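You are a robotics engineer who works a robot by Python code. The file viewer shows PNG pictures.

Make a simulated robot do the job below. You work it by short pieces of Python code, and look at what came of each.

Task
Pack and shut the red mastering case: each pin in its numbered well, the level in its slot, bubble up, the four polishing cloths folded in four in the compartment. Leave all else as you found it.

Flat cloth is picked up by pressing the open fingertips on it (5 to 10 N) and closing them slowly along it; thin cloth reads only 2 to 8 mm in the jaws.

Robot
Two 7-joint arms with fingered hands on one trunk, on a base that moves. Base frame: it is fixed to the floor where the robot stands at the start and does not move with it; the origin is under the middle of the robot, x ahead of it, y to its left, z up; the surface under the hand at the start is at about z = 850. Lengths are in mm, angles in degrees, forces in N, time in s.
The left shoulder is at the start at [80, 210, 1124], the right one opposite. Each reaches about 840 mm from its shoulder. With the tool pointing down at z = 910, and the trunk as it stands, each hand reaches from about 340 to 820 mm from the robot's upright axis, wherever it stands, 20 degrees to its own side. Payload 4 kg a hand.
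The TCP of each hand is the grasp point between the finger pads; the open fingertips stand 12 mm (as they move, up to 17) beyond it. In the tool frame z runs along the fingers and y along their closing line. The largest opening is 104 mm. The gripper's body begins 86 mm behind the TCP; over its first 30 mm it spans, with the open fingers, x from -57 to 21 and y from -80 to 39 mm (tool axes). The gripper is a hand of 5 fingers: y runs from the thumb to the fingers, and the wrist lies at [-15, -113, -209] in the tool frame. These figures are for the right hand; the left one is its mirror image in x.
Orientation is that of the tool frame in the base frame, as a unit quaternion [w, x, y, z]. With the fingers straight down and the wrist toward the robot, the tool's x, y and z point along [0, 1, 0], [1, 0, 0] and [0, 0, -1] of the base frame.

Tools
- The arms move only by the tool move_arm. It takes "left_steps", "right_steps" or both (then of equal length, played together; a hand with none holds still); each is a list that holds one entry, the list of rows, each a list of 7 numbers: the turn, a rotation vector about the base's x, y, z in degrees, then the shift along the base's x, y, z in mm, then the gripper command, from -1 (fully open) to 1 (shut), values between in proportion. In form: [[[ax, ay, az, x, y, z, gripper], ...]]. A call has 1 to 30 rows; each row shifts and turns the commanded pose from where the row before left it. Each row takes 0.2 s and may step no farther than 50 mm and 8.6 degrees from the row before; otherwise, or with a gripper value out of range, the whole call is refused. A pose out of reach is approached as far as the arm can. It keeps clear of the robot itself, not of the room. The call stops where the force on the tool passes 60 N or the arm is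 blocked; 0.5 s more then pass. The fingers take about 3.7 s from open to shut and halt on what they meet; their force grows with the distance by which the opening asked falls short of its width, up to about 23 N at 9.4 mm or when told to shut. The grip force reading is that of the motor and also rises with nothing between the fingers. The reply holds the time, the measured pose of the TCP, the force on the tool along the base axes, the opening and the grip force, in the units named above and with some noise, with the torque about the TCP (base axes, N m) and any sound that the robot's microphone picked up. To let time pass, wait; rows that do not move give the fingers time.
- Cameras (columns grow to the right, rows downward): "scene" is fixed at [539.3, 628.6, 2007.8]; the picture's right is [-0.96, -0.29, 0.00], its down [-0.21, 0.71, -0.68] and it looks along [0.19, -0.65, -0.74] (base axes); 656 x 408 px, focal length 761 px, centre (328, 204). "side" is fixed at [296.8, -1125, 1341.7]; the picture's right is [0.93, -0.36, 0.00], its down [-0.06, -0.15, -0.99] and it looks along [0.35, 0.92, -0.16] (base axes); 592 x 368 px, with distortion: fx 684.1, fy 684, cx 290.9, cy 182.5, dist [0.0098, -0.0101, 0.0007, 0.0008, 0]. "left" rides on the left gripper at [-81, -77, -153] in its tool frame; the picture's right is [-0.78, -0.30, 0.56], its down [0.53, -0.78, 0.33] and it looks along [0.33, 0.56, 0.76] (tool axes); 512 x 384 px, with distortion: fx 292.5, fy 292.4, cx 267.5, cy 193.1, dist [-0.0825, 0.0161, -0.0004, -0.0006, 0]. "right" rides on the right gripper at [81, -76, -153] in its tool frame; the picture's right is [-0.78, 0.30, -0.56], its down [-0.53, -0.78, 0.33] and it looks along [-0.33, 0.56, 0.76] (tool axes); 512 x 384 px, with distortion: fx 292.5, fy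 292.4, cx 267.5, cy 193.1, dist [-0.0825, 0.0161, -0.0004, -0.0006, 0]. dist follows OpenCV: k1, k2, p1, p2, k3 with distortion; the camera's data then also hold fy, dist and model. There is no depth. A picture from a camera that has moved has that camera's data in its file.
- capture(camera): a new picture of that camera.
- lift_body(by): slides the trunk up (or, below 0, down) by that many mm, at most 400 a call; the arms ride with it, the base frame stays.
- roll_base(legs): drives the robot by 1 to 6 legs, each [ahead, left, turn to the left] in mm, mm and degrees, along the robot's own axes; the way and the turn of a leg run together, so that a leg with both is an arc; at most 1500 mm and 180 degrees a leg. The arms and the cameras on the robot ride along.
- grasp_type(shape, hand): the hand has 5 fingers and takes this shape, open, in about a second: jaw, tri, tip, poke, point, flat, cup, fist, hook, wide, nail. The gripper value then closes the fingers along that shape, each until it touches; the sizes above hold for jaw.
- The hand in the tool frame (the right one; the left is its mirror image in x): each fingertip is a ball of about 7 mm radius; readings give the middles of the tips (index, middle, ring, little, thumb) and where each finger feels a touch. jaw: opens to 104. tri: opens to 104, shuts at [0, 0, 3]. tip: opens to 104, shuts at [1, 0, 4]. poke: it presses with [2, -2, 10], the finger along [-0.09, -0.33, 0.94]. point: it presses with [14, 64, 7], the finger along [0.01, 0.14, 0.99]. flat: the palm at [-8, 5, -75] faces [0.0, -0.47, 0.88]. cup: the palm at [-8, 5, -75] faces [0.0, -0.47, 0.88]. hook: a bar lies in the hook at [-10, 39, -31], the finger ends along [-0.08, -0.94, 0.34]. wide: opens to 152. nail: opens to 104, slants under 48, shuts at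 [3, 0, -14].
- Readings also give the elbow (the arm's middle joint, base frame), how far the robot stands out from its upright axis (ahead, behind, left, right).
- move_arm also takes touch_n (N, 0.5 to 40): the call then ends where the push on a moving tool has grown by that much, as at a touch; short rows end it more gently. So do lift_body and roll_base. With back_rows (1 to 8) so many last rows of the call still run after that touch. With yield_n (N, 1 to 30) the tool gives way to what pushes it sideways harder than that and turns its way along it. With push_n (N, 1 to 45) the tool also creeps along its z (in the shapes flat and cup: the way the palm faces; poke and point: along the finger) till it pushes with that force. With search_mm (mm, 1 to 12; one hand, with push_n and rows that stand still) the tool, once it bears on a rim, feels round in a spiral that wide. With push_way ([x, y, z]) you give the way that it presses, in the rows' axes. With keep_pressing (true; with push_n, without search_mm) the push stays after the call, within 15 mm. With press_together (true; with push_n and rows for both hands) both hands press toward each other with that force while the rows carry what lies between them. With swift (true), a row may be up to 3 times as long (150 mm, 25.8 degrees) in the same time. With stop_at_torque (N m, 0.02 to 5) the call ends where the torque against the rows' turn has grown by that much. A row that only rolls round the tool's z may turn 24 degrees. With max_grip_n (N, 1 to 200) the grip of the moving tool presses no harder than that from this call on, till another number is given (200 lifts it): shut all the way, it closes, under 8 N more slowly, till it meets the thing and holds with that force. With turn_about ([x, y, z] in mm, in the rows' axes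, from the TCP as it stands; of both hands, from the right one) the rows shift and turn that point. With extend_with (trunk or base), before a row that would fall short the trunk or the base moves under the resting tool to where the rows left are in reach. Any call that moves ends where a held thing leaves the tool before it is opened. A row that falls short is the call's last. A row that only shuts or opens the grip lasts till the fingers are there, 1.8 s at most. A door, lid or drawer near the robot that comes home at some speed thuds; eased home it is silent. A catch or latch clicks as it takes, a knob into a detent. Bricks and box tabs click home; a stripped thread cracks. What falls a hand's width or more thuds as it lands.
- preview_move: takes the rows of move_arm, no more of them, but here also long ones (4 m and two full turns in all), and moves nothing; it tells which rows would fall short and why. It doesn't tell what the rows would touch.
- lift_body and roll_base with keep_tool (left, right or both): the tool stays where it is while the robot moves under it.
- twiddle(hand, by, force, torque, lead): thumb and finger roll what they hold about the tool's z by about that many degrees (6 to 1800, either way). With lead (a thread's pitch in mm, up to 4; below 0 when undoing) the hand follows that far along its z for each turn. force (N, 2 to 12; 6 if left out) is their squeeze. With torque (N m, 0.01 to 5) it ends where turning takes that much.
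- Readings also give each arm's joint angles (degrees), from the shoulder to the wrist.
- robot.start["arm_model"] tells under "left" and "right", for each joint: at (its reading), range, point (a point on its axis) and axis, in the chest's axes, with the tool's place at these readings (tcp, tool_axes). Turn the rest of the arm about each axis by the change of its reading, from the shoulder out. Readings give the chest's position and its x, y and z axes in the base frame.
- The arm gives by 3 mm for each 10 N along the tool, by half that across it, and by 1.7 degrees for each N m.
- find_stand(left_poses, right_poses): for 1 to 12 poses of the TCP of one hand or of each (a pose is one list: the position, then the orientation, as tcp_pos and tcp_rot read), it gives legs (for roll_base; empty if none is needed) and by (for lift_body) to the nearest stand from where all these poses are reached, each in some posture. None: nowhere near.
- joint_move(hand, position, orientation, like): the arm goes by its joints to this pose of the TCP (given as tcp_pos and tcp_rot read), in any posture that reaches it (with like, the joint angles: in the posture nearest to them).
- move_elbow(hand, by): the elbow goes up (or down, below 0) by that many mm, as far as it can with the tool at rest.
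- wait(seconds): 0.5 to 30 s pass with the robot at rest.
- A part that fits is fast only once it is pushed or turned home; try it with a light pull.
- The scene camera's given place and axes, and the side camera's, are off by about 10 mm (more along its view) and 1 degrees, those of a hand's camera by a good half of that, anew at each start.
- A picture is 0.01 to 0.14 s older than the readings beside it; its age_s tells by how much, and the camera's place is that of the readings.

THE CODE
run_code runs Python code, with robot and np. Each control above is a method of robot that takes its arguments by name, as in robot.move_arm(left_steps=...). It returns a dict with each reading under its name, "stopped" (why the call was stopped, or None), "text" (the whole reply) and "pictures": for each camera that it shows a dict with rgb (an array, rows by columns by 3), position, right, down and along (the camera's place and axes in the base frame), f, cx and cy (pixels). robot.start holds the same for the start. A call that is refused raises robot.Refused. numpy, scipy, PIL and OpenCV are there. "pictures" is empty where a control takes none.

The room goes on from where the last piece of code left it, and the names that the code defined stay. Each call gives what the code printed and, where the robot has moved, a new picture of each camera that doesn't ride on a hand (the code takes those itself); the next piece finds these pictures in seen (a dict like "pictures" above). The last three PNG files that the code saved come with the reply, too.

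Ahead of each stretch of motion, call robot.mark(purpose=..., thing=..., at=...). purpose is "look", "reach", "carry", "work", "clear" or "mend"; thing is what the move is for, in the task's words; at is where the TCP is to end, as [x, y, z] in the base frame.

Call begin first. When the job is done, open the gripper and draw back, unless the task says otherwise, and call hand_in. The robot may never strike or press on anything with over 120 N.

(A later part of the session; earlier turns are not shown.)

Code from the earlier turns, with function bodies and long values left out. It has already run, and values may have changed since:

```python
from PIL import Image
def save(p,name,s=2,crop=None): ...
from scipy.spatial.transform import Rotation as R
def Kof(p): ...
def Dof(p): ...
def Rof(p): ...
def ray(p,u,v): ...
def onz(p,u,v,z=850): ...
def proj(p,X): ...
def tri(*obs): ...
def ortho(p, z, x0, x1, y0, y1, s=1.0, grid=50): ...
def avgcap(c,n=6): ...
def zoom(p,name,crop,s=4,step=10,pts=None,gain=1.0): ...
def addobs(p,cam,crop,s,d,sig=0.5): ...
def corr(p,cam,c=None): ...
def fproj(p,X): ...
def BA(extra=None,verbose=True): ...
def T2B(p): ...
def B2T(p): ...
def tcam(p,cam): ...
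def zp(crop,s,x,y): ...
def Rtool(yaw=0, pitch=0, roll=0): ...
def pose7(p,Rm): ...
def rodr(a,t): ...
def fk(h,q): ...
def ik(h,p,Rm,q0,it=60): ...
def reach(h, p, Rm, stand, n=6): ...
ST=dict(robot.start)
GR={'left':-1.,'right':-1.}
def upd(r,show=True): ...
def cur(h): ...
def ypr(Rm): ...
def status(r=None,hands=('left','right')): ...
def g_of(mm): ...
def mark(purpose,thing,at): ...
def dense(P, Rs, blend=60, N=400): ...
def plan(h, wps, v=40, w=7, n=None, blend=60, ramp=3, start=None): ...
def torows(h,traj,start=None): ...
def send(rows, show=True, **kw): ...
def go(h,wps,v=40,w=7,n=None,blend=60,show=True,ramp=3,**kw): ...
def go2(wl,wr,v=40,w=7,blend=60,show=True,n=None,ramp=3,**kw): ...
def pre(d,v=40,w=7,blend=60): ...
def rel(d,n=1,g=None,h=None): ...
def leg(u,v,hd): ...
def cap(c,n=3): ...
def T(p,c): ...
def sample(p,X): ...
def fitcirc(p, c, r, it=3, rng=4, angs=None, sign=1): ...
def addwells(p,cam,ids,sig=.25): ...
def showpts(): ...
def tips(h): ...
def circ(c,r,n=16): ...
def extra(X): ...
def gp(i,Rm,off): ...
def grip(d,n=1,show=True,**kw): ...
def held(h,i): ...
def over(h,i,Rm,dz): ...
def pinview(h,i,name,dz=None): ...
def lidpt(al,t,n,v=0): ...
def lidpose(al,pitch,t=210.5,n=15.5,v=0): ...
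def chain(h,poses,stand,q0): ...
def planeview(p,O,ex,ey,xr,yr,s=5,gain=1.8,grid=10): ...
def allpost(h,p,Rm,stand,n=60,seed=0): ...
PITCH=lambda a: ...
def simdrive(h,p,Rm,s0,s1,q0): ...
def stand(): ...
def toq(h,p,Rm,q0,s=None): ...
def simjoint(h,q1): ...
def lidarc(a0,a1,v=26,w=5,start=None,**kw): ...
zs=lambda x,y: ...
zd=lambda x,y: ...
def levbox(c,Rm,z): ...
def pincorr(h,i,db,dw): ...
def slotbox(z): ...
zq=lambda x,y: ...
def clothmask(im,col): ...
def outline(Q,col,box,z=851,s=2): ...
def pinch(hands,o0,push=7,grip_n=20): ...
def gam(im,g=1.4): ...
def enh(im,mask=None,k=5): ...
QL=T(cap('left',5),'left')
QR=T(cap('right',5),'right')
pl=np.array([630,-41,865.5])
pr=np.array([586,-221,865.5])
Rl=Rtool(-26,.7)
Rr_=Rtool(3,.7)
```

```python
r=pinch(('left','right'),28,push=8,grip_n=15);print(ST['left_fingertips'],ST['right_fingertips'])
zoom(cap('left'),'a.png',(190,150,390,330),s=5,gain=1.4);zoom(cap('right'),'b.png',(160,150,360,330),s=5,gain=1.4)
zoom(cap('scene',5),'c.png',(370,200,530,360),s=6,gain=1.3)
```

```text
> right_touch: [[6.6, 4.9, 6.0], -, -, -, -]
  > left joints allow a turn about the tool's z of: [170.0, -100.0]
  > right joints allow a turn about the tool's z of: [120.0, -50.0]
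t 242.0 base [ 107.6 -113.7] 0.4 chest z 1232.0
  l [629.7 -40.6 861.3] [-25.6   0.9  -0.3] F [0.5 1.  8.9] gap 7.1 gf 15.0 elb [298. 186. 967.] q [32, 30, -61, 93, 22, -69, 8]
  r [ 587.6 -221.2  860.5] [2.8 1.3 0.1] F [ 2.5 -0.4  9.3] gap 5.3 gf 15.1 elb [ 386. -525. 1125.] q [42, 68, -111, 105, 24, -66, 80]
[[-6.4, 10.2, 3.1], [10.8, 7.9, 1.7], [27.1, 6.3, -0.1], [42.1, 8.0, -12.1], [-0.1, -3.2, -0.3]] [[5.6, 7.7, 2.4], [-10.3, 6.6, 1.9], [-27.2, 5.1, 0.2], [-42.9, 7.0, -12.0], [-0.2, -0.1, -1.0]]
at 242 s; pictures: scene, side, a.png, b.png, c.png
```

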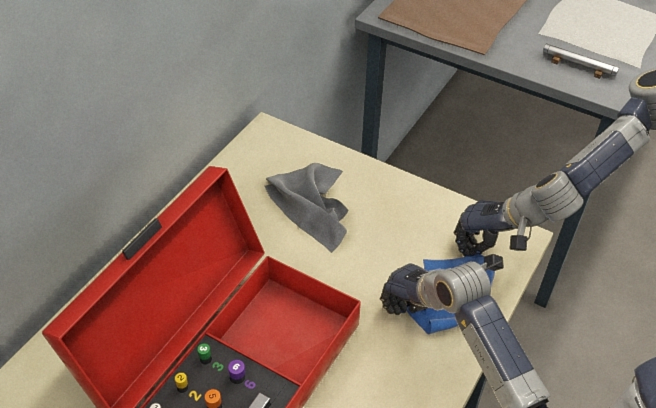

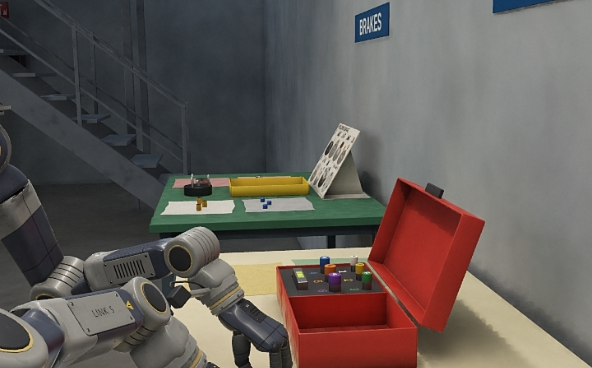

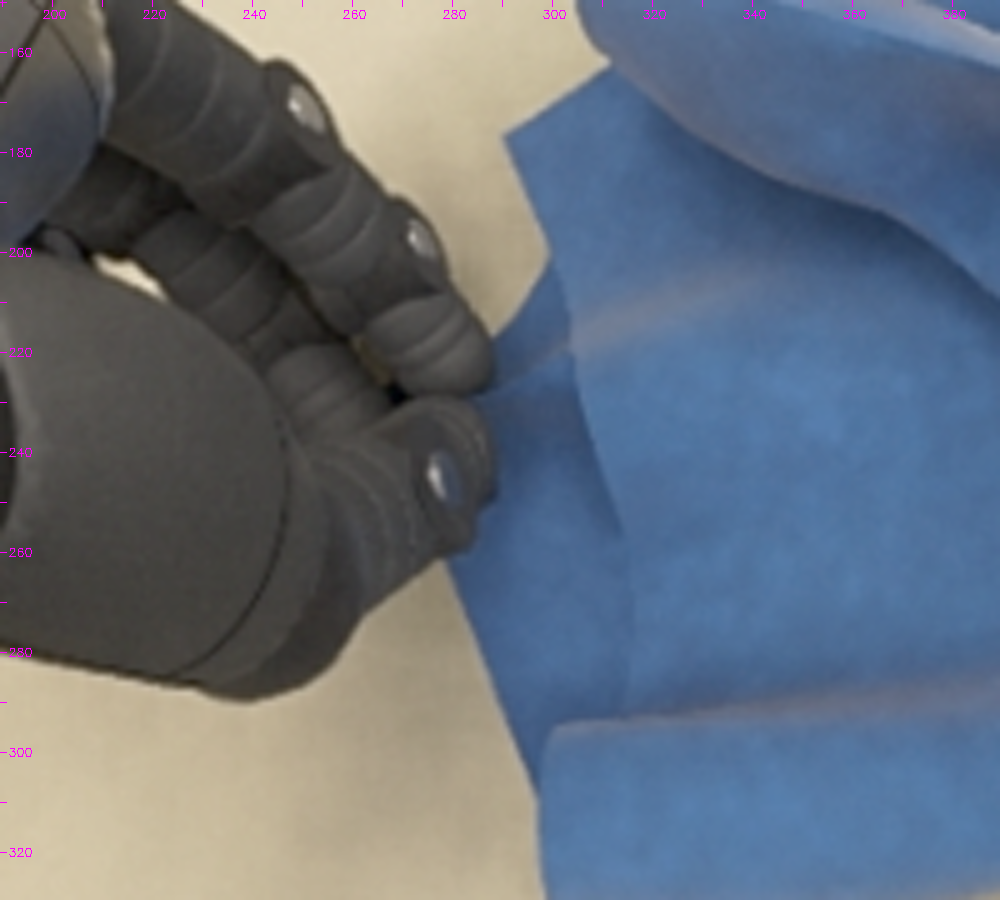

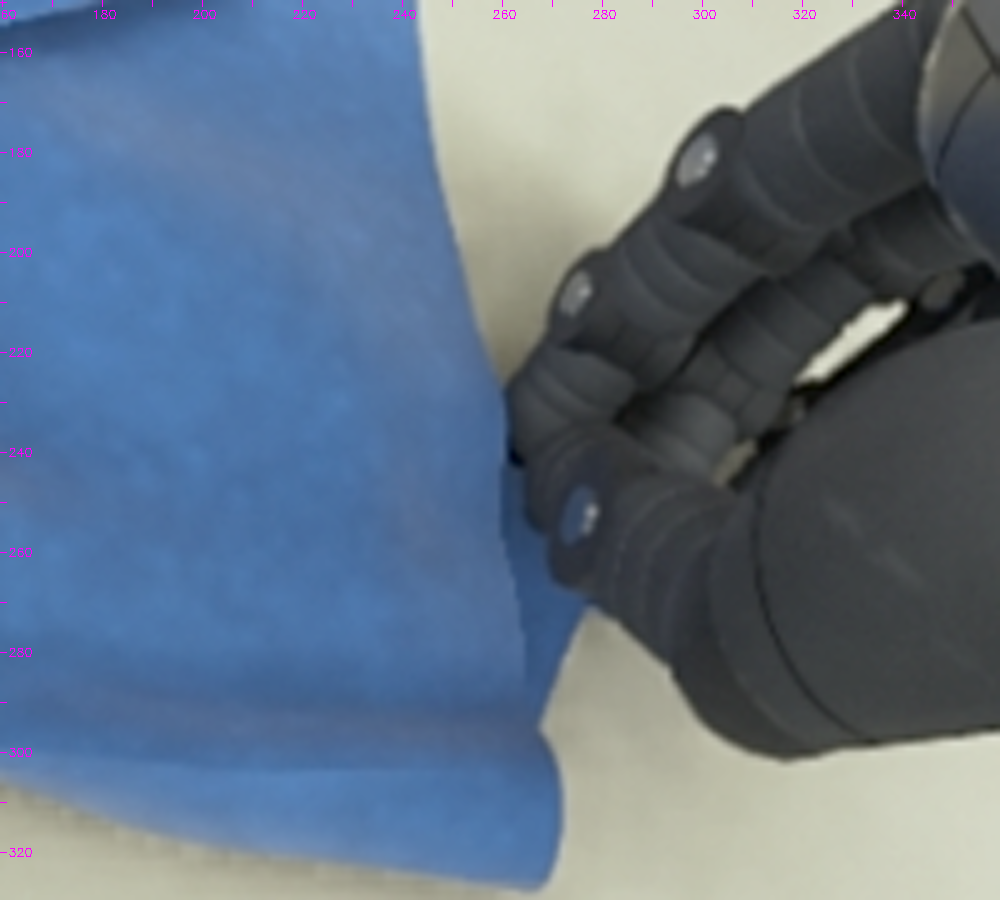

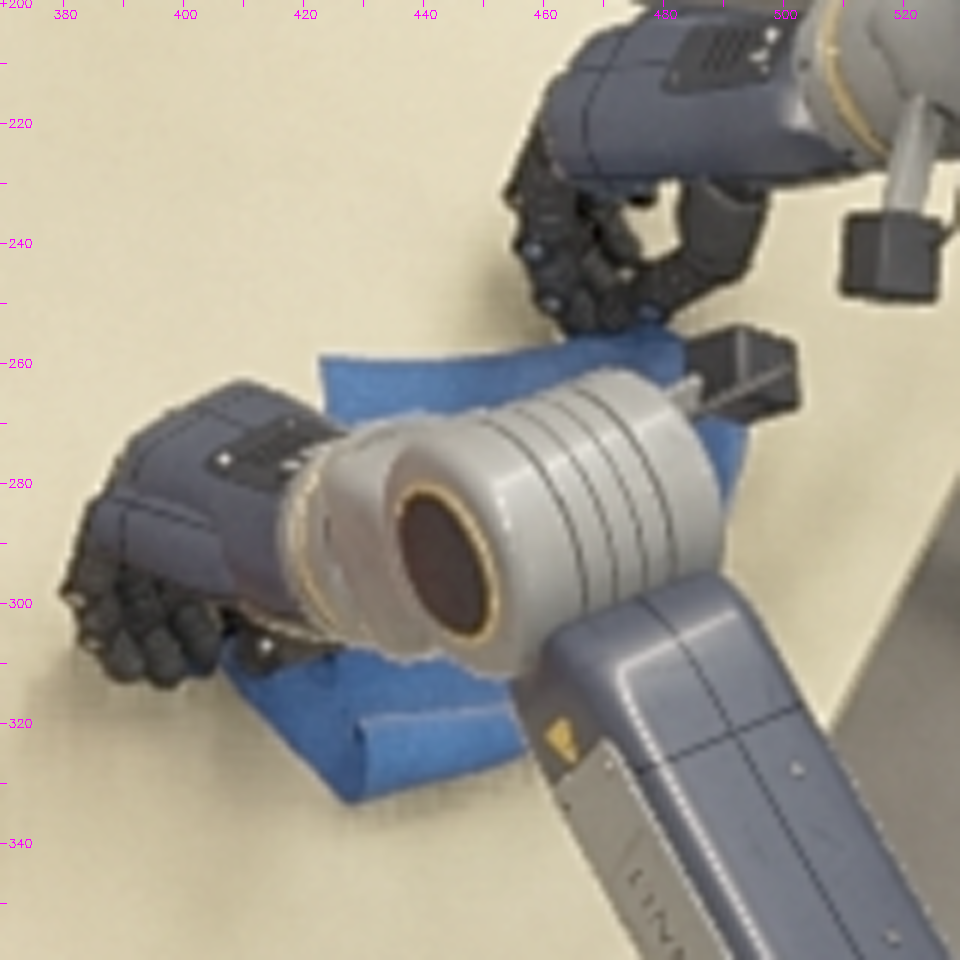

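```python
pl=cur('left')[0];pr=cur('right')[0]
mark('mend','blue polishing cloth',[665,-237,1095])
r=go2([(pl+[0,0,30],),([640,-36,960],Rtool(-17)),([665,-34,1095],Rtool(-8))],[(pr+[0,0,30],),([615,-232,960],Rtool(5)),([665,-237,1095],Rtool(8))],v=18,blend=25,ramp=6)
print(ST['left_fingertips'],ST['right_fingertips'])
save(cap('left'),'a.png');save(cap('right'),'b.png');zoom(cap('side'),'c.png',(130,200,400,368),s=4)
```

```text
STOPPED: stopped in row 5 (right hand): the held thing left the tool; the commanded pose is now the measured one
  > left joints allow a turn about the tool's z of: [170.0, -90.0]
  > right joints allow a turn about the tool's z of: [120.0, -40.0]
  > stopped in row 5 (right hand): the held thing left the tool; the commanded pose is now the measured one
t 243.2 base [ 107.6 -113.7] 0.4 chest z 1231.9
  l [630.6 -40.9 888.7] [-25.7   0.5  -0.3] F [-0.1 -0.4  0.4] gap 4.6 gf 15.2 elb [313. 190. 975.] q [30, 33, -59, 95, 24, -74, 9]
  r [ 588.5 -222.2  887.3] [ 2.9  0.7 -0. ] F [-0.4  1.1 -0.7] gap 0.0 gf 6.4 elb [ 388. -528. 1138.] q [42, 71, -107, 108, 29, -69, 78]
[[-7.4, 9.3, 4.6], [10.6, 7.2, 3.2], [27.4, 5.5, 0.0], [43.3, 7.5, -11.5], [-0.3, -2.6, 0.5]] [[6.2, 7.2, 4.0], [-10.5, 3.9, 3.3], [-27.1, 1.6, -0.5], [-41.1, 3.5, -12.5], [-0.1, -5.3, 2.5]]
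at 243 s; pictures: scene, side, a.png, b.png, c.png
```

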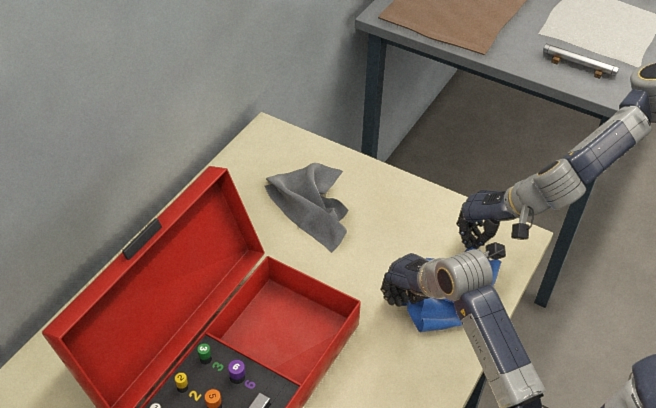

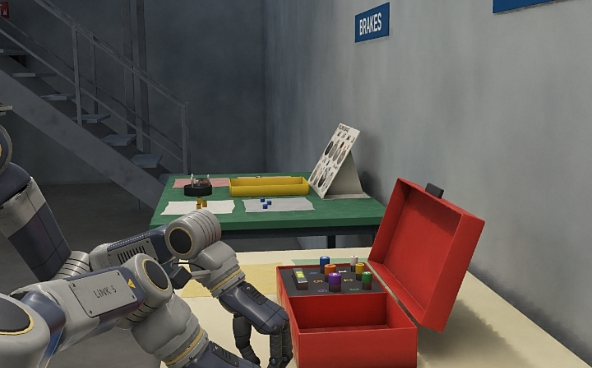

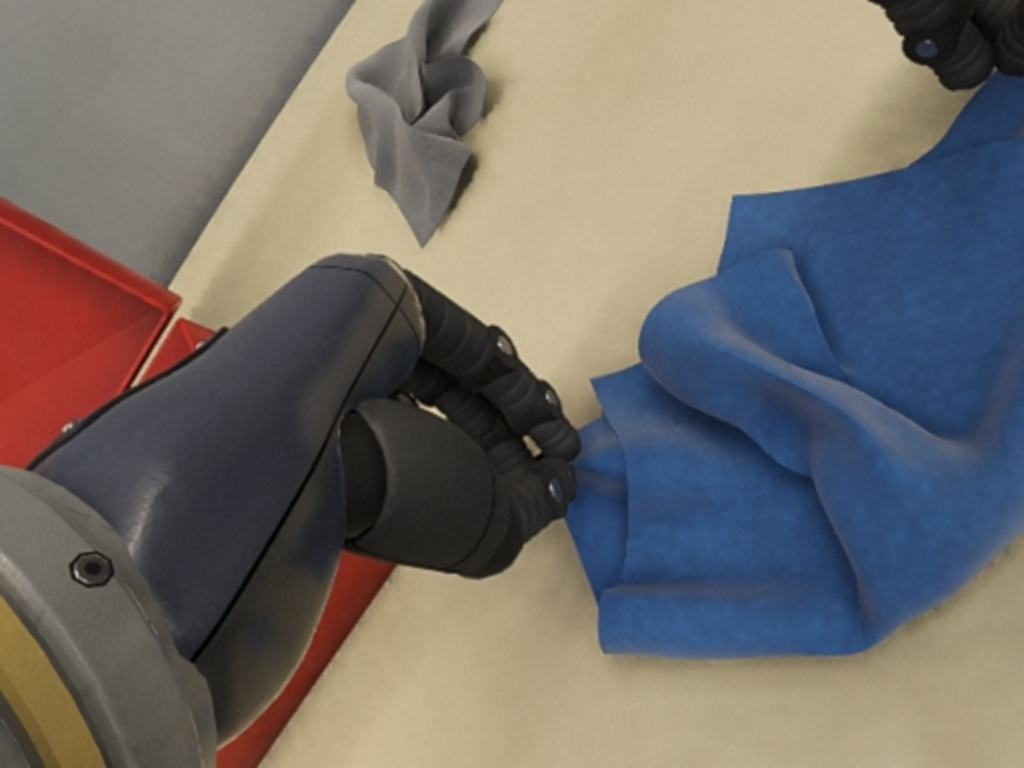

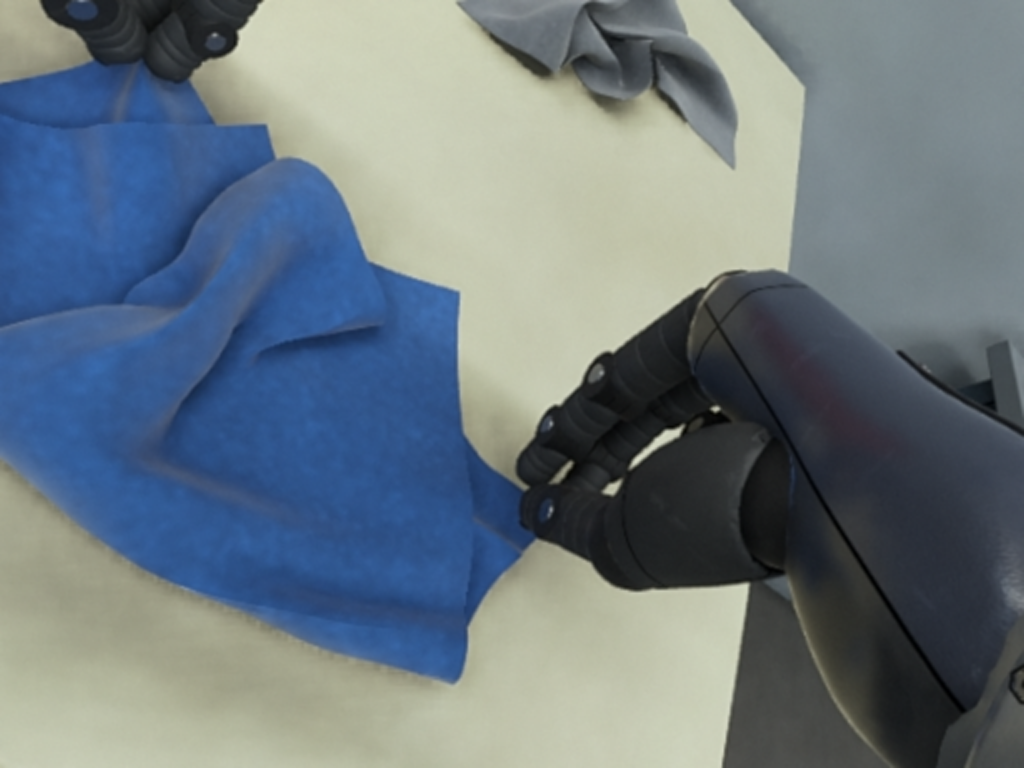

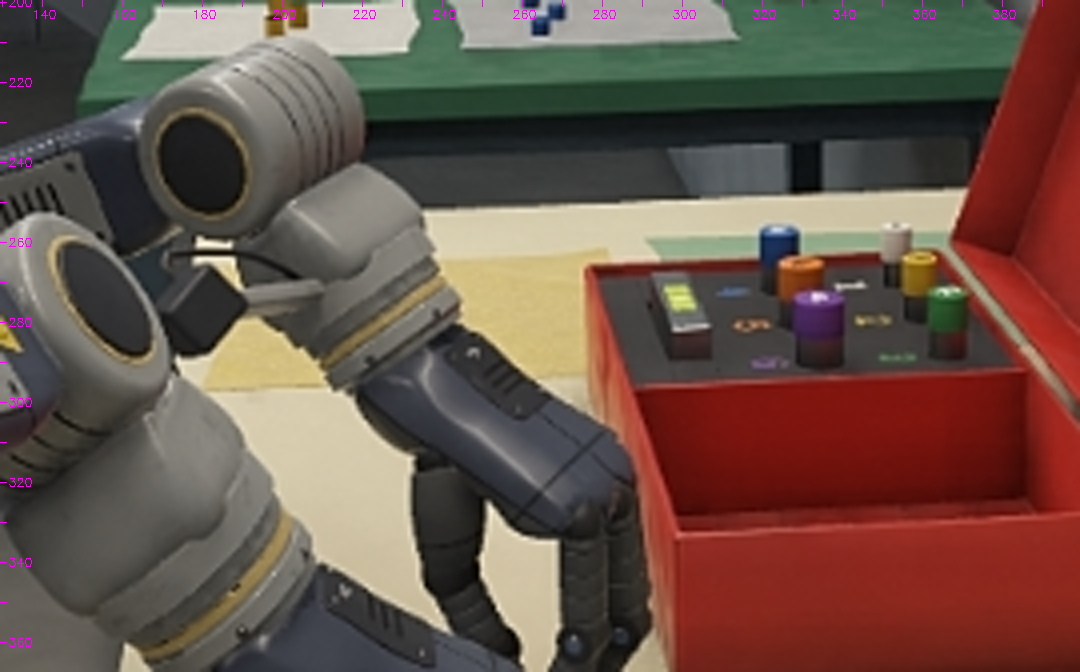

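```python
pr=cur('right')[0]
r=go('right',[(pr+[0,-25,30],Rtool(15),50)],n=6)
QL=T(cap('left',5),'left');QR=T(cap('right',5),'right');Qs=T(cap('scene',5),'scene')
for Q,n in((QL,'a.png'),(QR,'b.png'),(Qs,'c.png')): Image.fromarray(gam(ortho(Q,853,500,700,-280,0,4,25))).save(n)
```

```text
> right joints allow a turn about the tool's z of: [130.0, -30.0]
t 245.0 base [ 107.6 -113.7] 0.4 chest z 1231.9
  l [630.3 -40.9 889.1] [-25.7   0.5  -0.3] F [-0.4 -0.3  1.3] gap 4.1 gf 14.9 elb [313. 190. 975.] q [30, 33, -59, 95, 24, -74, 9]
  r [ 587.9 -247.2  917.3] [15.1 -0.  -0.2] F [ 0.5  1.2 -2. ] gap 48.8 gf 0.1 elb [ 363. -563. 1177.] q [51, 78, -106, 110, 41, -57, 60]
at 245 s; pictures: scene, side, a.png, b.png, c.png
```

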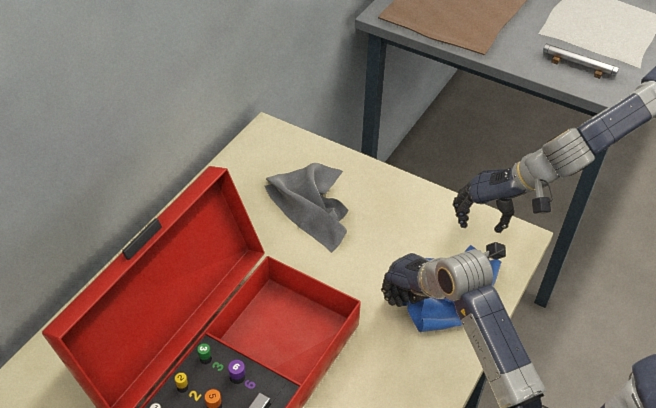

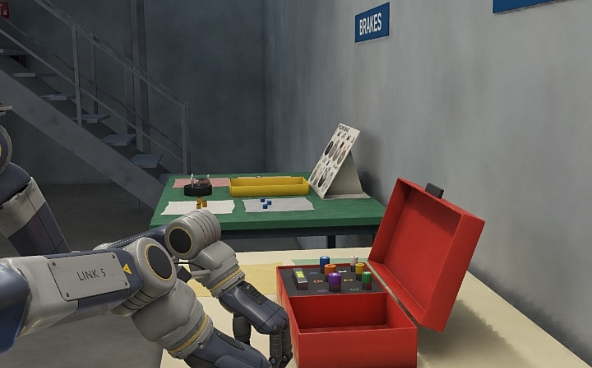

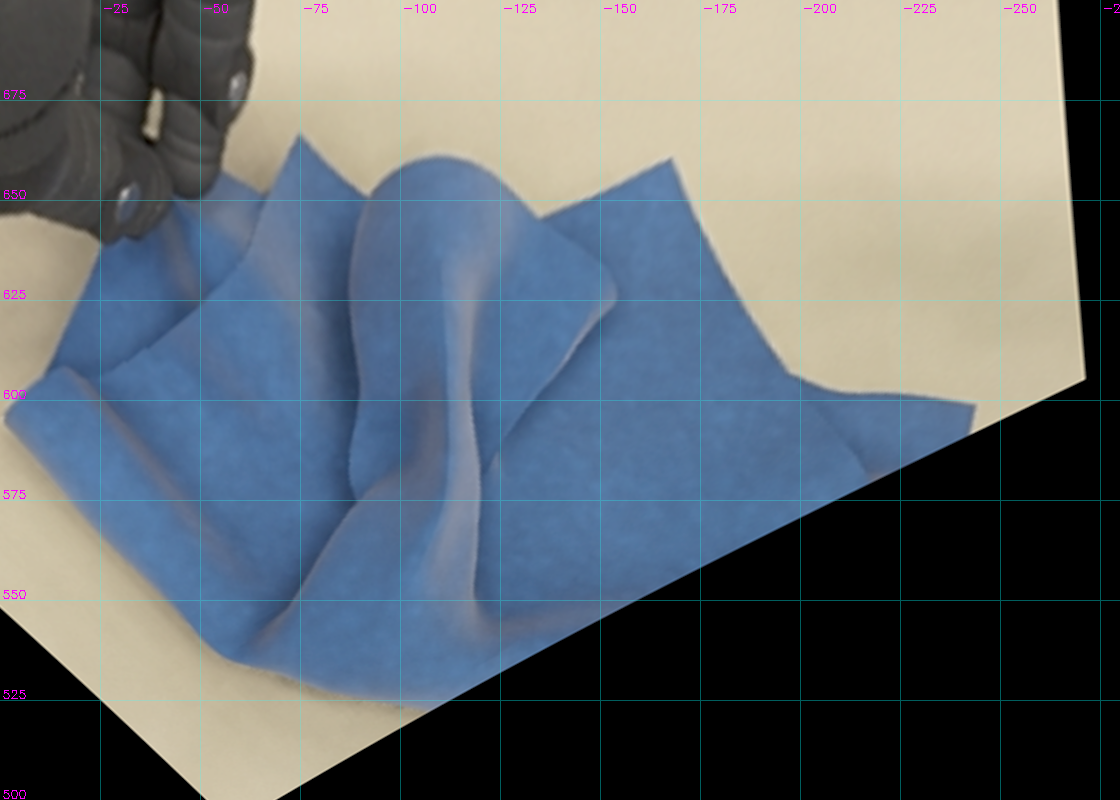

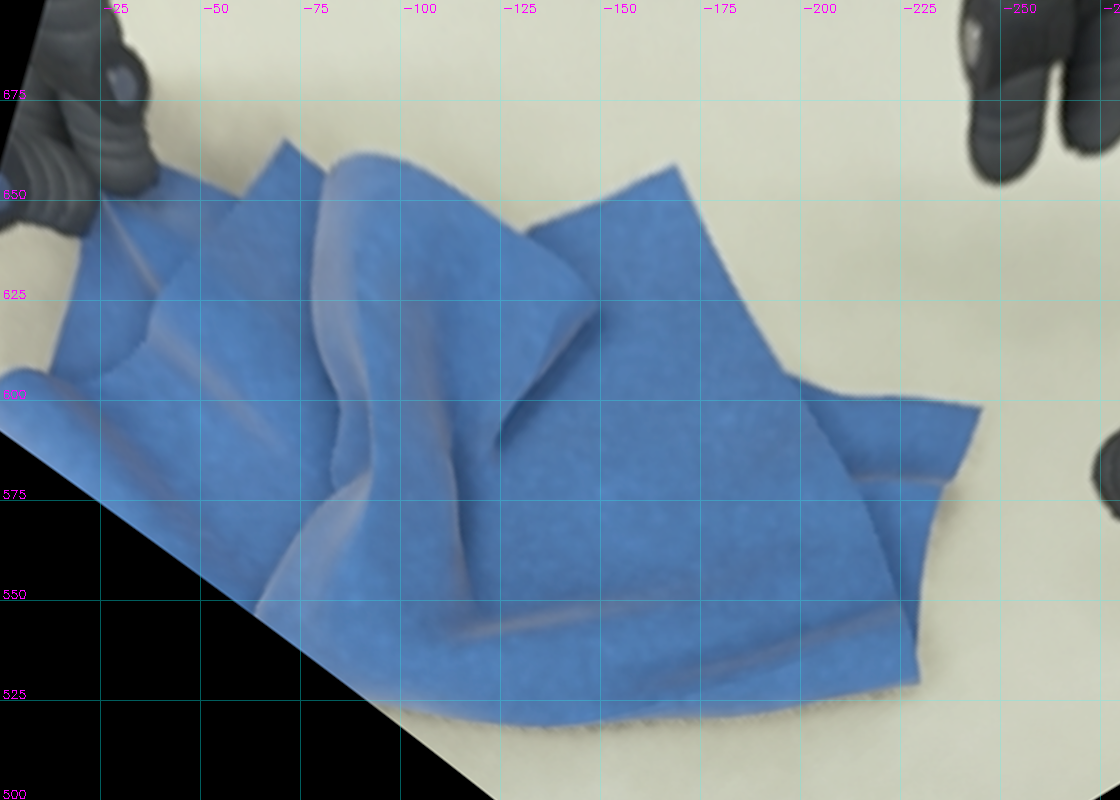

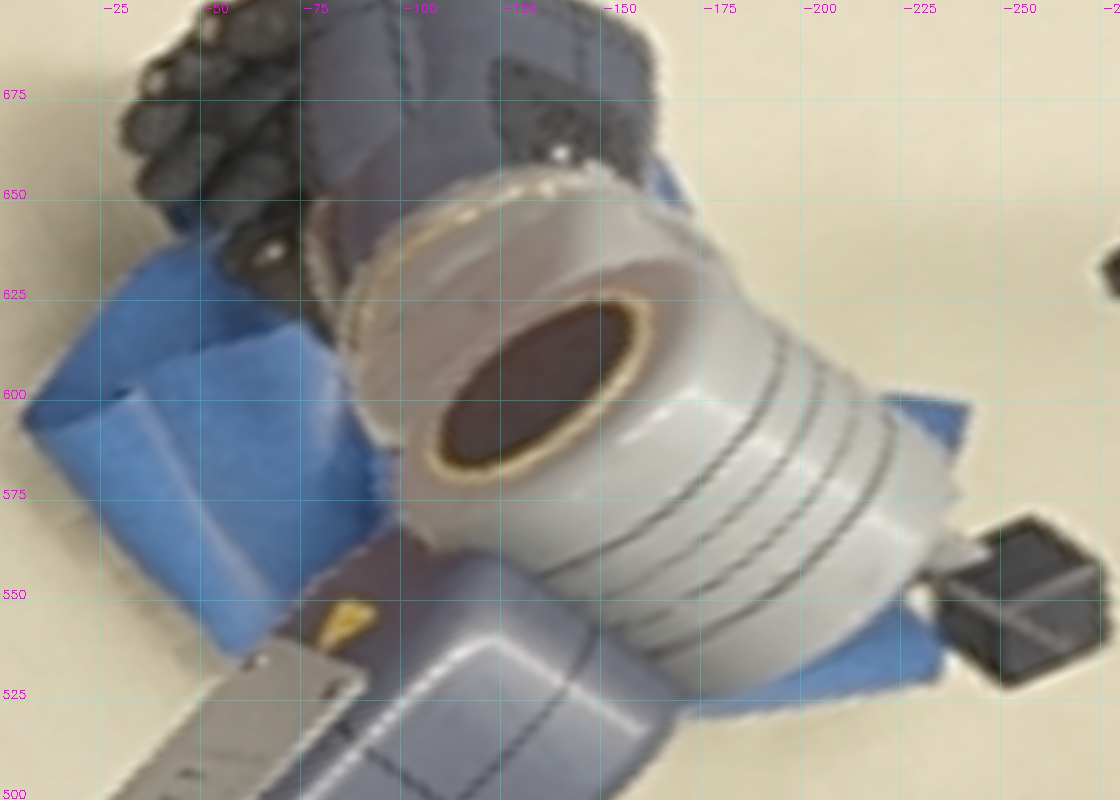

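```python
import inspect
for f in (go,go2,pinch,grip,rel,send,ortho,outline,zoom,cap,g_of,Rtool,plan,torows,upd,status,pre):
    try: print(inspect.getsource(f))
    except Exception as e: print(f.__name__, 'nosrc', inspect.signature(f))
status()
ps=cap('scene',4) if True else None
pr=cap('right',4); pl=cap('left',4)
print(type(ps))
```

```text
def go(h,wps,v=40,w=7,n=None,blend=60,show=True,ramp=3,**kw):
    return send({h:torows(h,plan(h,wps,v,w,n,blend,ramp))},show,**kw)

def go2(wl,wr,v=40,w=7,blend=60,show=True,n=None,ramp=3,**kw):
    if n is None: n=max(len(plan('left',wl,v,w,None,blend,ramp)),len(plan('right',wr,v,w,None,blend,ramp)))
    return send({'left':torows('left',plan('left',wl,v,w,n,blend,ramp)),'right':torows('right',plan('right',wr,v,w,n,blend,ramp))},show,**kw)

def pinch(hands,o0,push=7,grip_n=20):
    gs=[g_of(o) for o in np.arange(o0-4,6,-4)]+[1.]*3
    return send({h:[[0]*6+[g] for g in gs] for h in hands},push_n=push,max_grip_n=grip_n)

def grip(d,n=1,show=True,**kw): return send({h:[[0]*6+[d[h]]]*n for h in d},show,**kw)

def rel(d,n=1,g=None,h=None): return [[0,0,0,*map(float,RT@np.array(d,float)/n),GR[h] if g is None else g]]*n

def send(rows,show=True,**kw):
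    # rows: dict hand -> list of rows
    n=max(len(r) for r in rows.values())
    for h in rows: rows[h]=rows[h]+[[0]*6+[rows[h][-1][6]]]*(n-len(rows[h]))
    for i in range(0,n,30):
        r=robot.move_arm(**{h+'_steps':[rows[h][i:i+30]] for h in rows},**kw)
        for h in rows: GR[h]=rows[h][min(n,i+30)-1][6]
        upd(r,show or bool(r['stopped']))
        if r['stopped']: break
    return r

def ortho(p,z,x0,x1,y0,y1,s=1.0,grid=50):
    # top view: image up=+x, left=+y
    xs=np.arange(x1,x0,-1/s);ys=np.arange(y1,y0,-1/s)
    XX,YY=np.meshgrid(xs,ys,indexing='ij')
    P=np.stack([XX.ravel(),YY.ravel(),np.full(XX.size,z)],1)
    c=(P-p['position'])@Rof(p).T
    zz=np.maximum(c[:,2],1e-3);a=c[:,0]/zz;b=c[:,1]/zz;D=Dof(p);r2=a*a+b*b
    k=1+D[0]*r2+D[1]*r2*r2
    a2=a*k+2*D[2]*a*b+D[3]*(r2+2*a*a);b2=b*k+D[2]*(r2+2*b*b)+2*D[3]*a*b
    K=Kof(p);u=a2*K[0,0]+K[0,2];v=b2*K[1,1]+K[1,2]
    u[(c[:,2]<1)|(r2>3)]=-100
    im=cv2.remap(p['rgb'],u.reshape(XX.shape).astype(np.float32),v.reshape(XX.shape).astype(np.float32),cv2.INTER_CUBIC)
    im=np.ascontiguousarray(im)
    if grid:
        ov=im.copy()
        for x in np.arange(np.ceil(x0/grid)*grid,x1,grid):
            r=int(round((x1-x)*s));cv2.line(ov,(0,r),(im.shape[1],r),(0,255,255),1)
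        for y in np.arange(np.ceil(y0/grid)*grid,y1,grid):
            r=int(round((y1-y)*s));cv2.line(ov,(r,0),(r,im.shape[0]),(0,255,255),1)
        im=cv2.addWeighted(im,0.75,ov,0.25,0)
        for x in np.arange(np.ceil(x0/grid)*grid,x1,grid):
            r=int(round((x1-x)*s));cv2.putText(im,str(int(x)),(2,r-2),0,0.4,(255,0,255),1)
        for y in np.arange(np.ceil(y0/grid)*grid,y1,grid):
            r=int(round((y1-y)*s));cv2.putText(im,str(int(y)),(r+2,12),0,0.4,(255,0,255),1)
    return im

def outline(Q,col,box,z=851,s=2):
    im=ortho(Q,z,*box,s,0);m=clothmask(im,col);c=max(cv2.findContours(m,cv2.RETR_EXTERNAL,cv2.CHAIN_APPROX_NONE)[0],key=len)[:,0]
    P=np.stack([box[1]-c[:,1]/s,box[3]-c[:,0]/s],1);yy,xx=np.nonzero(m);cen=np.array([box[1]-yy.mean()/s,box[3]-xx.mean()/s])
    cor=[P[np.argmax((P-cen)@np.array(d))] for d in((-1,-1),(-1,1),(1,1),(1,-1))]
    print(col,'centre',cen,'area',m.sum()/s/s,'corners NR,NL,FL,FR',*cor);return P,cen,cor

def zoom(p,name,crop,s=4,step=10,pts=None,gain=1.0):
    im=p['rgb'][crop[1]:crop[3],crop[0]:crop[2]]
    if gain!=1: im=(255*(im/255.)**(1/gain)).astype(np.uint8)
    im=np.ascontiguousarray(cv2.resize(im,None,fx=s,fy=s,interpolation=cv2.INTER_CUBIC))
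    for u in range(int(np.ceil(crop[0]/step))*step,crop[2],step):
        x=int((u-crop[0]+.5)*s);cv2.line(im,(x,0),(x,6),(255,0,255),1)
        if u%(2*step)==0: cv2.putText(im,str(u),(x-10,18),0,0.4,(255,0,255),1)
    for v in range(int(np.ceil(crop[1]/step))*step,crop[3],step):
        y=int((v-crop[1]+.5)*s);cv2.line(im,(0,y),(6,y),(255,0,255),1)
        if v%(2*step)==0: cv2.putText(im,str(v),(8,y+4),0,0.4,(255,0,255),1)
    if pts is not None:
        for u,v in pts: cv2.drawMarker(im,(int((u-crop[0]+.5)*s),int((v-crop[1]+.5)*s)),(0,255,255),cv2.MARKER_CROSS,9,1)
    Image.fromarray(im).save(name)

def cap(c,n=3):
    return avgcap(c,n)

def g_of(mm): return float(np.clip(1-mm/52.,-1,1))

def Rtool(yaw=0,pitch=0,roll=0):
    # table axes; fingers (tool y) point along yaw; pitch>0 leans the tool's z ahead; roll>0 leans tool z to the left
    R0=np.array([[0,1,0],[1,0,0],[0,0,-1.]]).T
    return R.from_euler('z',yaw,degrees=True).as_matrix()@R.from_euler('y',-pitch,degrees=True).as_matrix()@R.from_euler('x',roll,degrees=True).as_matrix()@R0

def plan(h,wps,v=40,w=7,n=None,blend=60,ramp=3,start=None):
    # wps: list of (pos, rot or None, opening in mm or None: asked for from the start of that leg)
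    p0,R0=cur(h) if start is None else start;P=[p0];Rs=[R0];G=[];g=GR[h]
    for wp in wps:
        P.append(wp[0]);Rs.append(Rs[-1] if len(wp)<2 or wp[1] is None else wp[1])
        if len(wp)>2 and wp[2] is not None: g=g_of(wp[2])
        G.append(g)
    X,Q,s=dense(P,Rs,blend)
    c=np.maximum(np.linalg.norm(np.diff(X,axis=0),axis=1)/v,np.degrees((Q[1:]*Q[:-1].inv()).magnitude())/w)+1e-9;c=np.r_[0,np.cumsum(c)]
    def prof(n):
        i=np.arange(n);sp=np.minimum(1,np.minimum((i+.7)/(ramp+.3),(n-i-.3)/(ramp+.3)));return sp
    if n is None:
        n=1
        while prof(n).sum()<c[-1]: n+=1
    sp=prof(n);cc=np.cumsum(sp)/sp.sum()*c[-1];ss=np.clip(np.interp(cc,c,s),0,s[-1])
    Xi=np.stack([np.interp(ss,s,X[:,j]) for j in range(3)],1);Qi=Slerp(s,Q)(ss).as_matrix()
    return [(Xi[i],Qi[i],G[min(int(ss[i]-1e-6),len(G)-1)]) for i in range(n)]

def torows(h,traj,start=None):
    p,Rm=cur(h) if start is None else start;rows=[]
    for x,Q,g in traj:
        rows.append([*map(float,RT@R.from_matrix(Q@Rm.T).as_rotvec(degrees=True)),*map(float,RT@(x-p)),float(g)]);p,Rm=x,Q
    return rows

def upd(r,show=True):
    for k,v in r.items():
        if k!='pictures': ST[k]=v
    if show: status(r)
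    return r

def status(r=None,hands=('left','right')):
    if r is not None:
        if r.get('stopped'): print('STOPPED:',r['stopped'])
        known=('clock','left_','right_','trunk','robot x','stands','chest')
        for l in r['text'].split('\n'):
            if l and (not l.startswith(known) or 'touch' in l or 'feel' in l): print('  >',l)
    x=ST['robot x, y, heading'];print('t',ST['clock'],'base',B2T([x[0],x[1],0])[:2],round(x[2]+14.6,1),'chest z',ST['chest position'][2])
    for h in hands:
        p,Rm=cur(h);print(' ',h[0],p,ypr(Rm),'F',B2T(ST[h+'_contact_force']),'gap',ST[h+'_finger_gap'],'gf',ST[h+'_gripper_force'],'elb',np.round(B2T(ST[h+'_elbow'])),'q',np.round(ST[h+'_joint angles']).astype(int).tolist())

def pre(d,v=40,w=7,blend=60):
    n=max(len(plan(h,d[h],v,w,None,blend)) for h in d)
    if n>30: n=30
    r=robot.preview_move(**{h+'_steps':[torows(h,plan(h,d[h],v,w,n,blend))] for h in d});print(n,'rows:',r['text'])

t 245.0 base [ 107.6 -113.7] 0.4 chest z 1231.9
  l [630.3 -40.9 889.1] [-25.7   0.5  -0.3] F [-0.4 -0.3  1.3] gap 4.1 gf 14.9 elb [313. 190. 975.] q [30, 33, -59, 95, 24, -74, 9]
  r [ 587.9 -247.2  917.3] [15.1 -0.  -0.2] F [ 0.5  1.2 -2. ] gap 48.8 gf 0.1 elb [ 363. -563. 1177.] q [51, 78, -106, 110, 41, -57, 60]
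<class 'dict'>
at 245 s; pictures: none, as the robot has not moved
```

```python
Qs,Qr,Ql=T(ps,'scene'),T(pr,'right'),T(pl,'left')
Image.fromarray(ortho(Qs,852,450,1100,-380,250,1.4)).save('a.png')
zoom(pr,'b.png',(0,0,512,384),2,step=20,gain=1.5)
zoom(pl,'c.png',(0,0,512,384),2,step=20,gain=1.5)
```

```text
at 245 s; pictures: a.png, b.png, c.png
```

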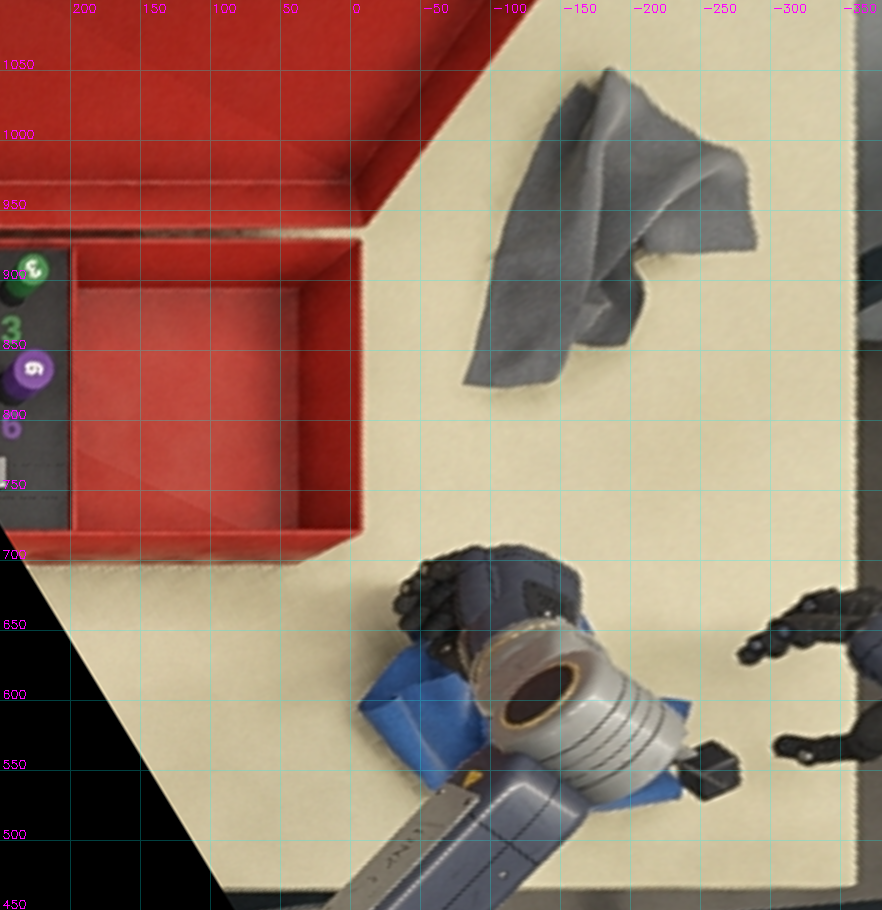

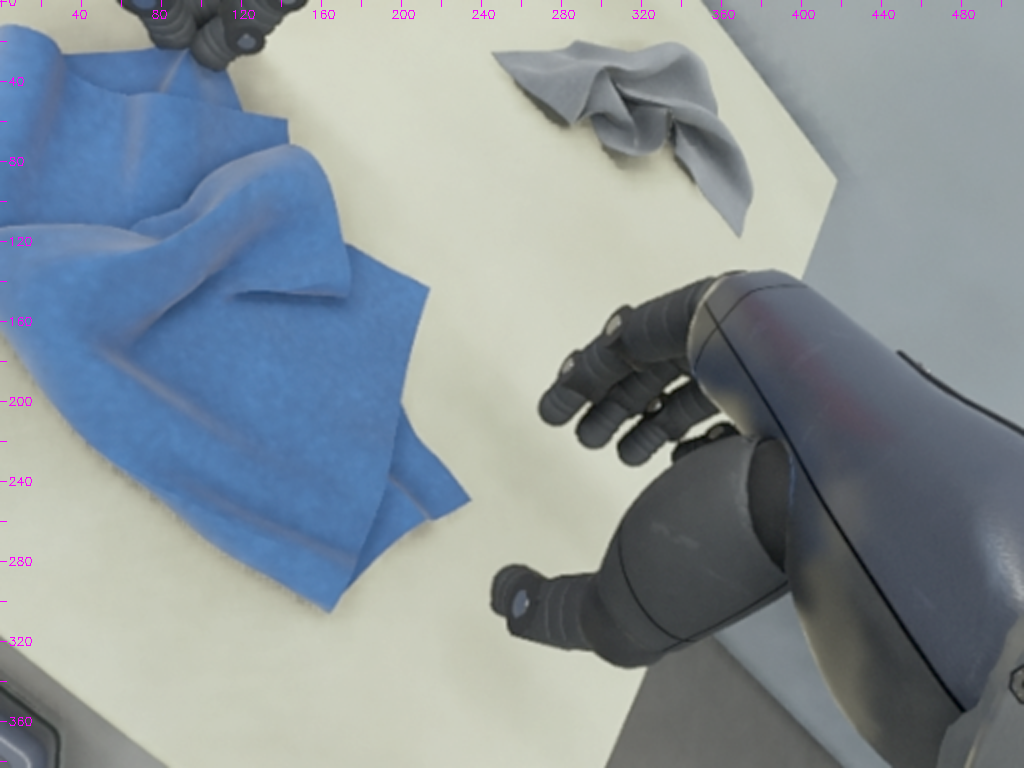

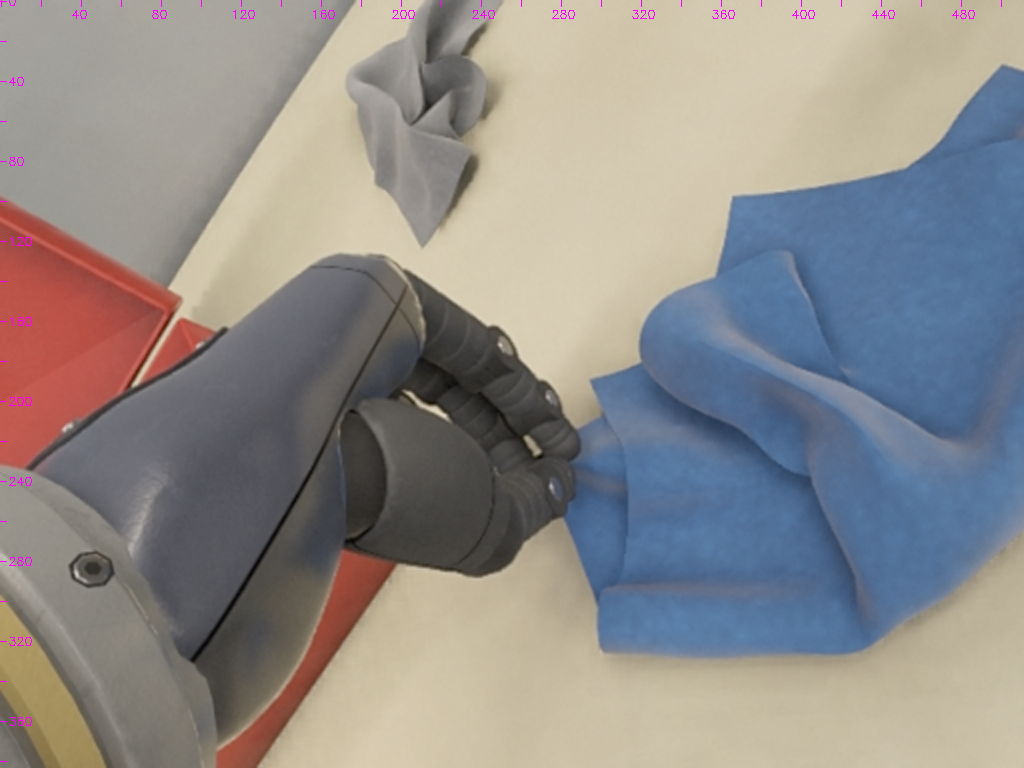

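```python
am=robot.start['arm_model']
print([ (j['range']) for j in am['left']['joints']] if 'joints' in am['left'] else am['left'])
q0=ST['left_joint angles']
def chain(h,poses,st,q0):
    q=np.array(q0,float)
    for p,Rm in poses:
        q,e=toq(h,p,Rm,q,st);Rz=R.from_euler('z',st[2],degrees=True).as_matrix();c=np.array([st[0],st[1],st[3]]);pts=fk(h,q)[2]@Rz.T+c;print('   ',h[0],np.round(p),ypr(Rm),'err',round(e,1),'q',np.round(q),'elb',np.round(pts[3]))
    return q
chain('left',[((630,-60,1000),Rtool(-20,5)),((630,-80,1140),Rtool(-15,15)),((630,-80,1200),Rtool(-15,25))],stand(),q0)
pre({'left':[((630,-80,1140),Rtool(-15,15),None)]})
for roll in (30,50,70):
    chain('right',[((610,-150,930),Rtool(10,0,roll))],stand(),ST['right_joint angles'])
```

```text
{'at': [-30.26, 107.44, 38.8, 73.57, -64.04, -115.42, -33.38], 'range': [[-107.0, 107.0], [-66.0, 124.0], [-147.0, 147.0], [2.0, 147.0], [-164.0, 164.0], [-115.0, 115.0], [-172.0, 172.0]], 'point': [[76.4, 211.1, 70.1], [76.6, 211.0, 0.1], [150.7, 167.7, 27.4], [321.3, 53.7, 76.0], [338.8, 114.3, 151.1], [408.2, 215.6, 314.0], [450.6, 215.6, 258.3]], 'axis': [[-0.003, 0.0009, 1.0], [-0.5039, -0.8638, -0.0008], [-0.8232, 0.4805, -0.3025], [-0.5567, -0.578, 0.5967], [-0.3401, -0.4967, -0.7985], [0.4378, -0.8351, 0.333], [-0.6057, -0.0002, 0.7957]], 'slides': [False, False, False, False, False, False, False], 'tcp': [522.7, 200.7, 105.3], 'tool_axes': [[0.0001, 1.0, 0.0003], [1.0, -0.0001, 0.0049], [0.0049, 0.0003, -1.0]]}
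    l [ 630  -60 1000] [-20.   5.   0.] err 0.0 q [ 21.  45. -53. 103.  24. -88.  24.] elb [ 371.  188. 1012.]
    l [ 630  -80 1140] [-15.  15.   0.] err 0.0 q [  12.   63.  -44.  107.   26. -101.   35.] elb [ 439.  168. 1083.]
    l [ 630  -80 1200] [-15.  25.   0.] err 0.0 q [  12.   68.  -42.  111.   24. -100.   36.] elb [ 450.  169. 1105.]
10 rows: every row is in reach
left fingertips at the last pose, as now bent (base frame): [[596.0, -247.0, 1138.0], [601.0, -231.0, 1138.0], [607.0, -214.0, 1141.0], [613.0, -200.0, 1153.0], [588.0, -235.0, 1139.0]]
    r [ 610 -150  930] [10. -0. 30.] err 0.0 q [ 48.  67. -99. 100.  53. -41.  61.] elb [ 362. -542. 1118.]
    r [ 610 -150  930] [10. -0. 50.] err 0.1 q [  56.   64. -105.   93.   89.  -21.   33.] elb [ 330. -557. 1107.]
    r [ 610 -150  930] [10. -0. 70.] err 0.2 q [ 62.  44. -95.  83. 118. -35.  -4.] elb [ 272. -515. 1017.]
at 245 s; pictures: scene, side
```

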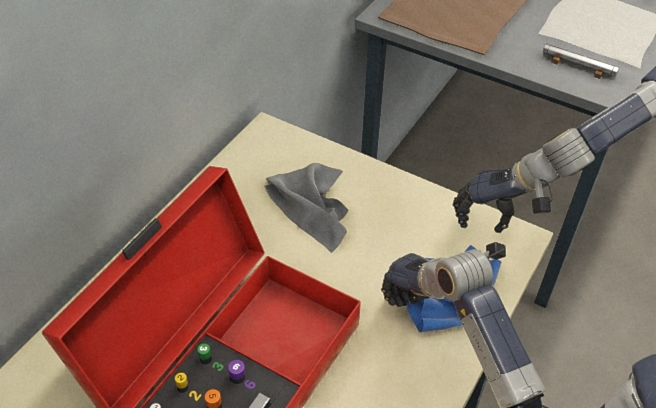

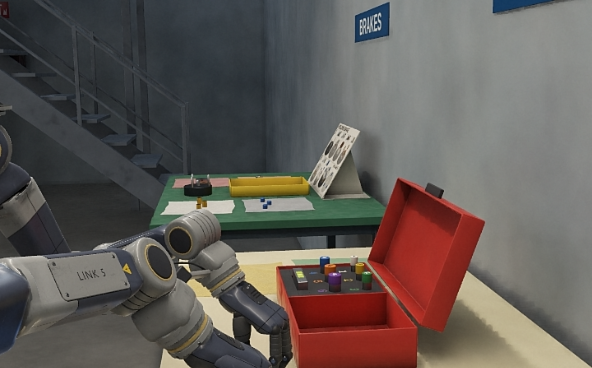

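```python
mark('mend','blue polishing cloth',(640,-85,1075))
go('left',[((640,-85,1075),Rtool(-15,10),None)],v=25)
pr=cap('right',4); pl=cap('left',4); ps=cap('scene',4)
Qs,Qr,Ql=T(ps,'scene'),T(pr,'right'),T(pl,'left')
zoom(ps,'a.png',(340,150,560,370),4,gain=1.3)
zoom(pr,'b.png',(0,0,512,384),2,step=20,gain=1.5)
zoom(pl,'c.png',(0,0,512,384),2,step=20,gain=1.5)
```

```text
> left joints allow a turn about the tool's z of: [200.0, -40.0]
t 247.6 base [ 107.6 -113.7] 0.4 chest z 1231.6
  l [ 640.1  -85.7 1074.7] [-15.2   9.7  -0. ] F [0.6 0.5 0.8] gap 4.1 gf 14.7 elb [ 418.  164. 1050.] q [12, 55, -47, 104, 22, -96, 33]
  r [ 588.5 -247.1  917.4] [15.  -0.  -0.2] F [ 1.   1.1 -1.8] gap 48.8 gf 0.1 elb [ 364. -563. 1177.] q [51, 78, -106, 110, 41, -57, 60]
at 248 s; pictures: scene, side, a.png, b.png, c.png
```

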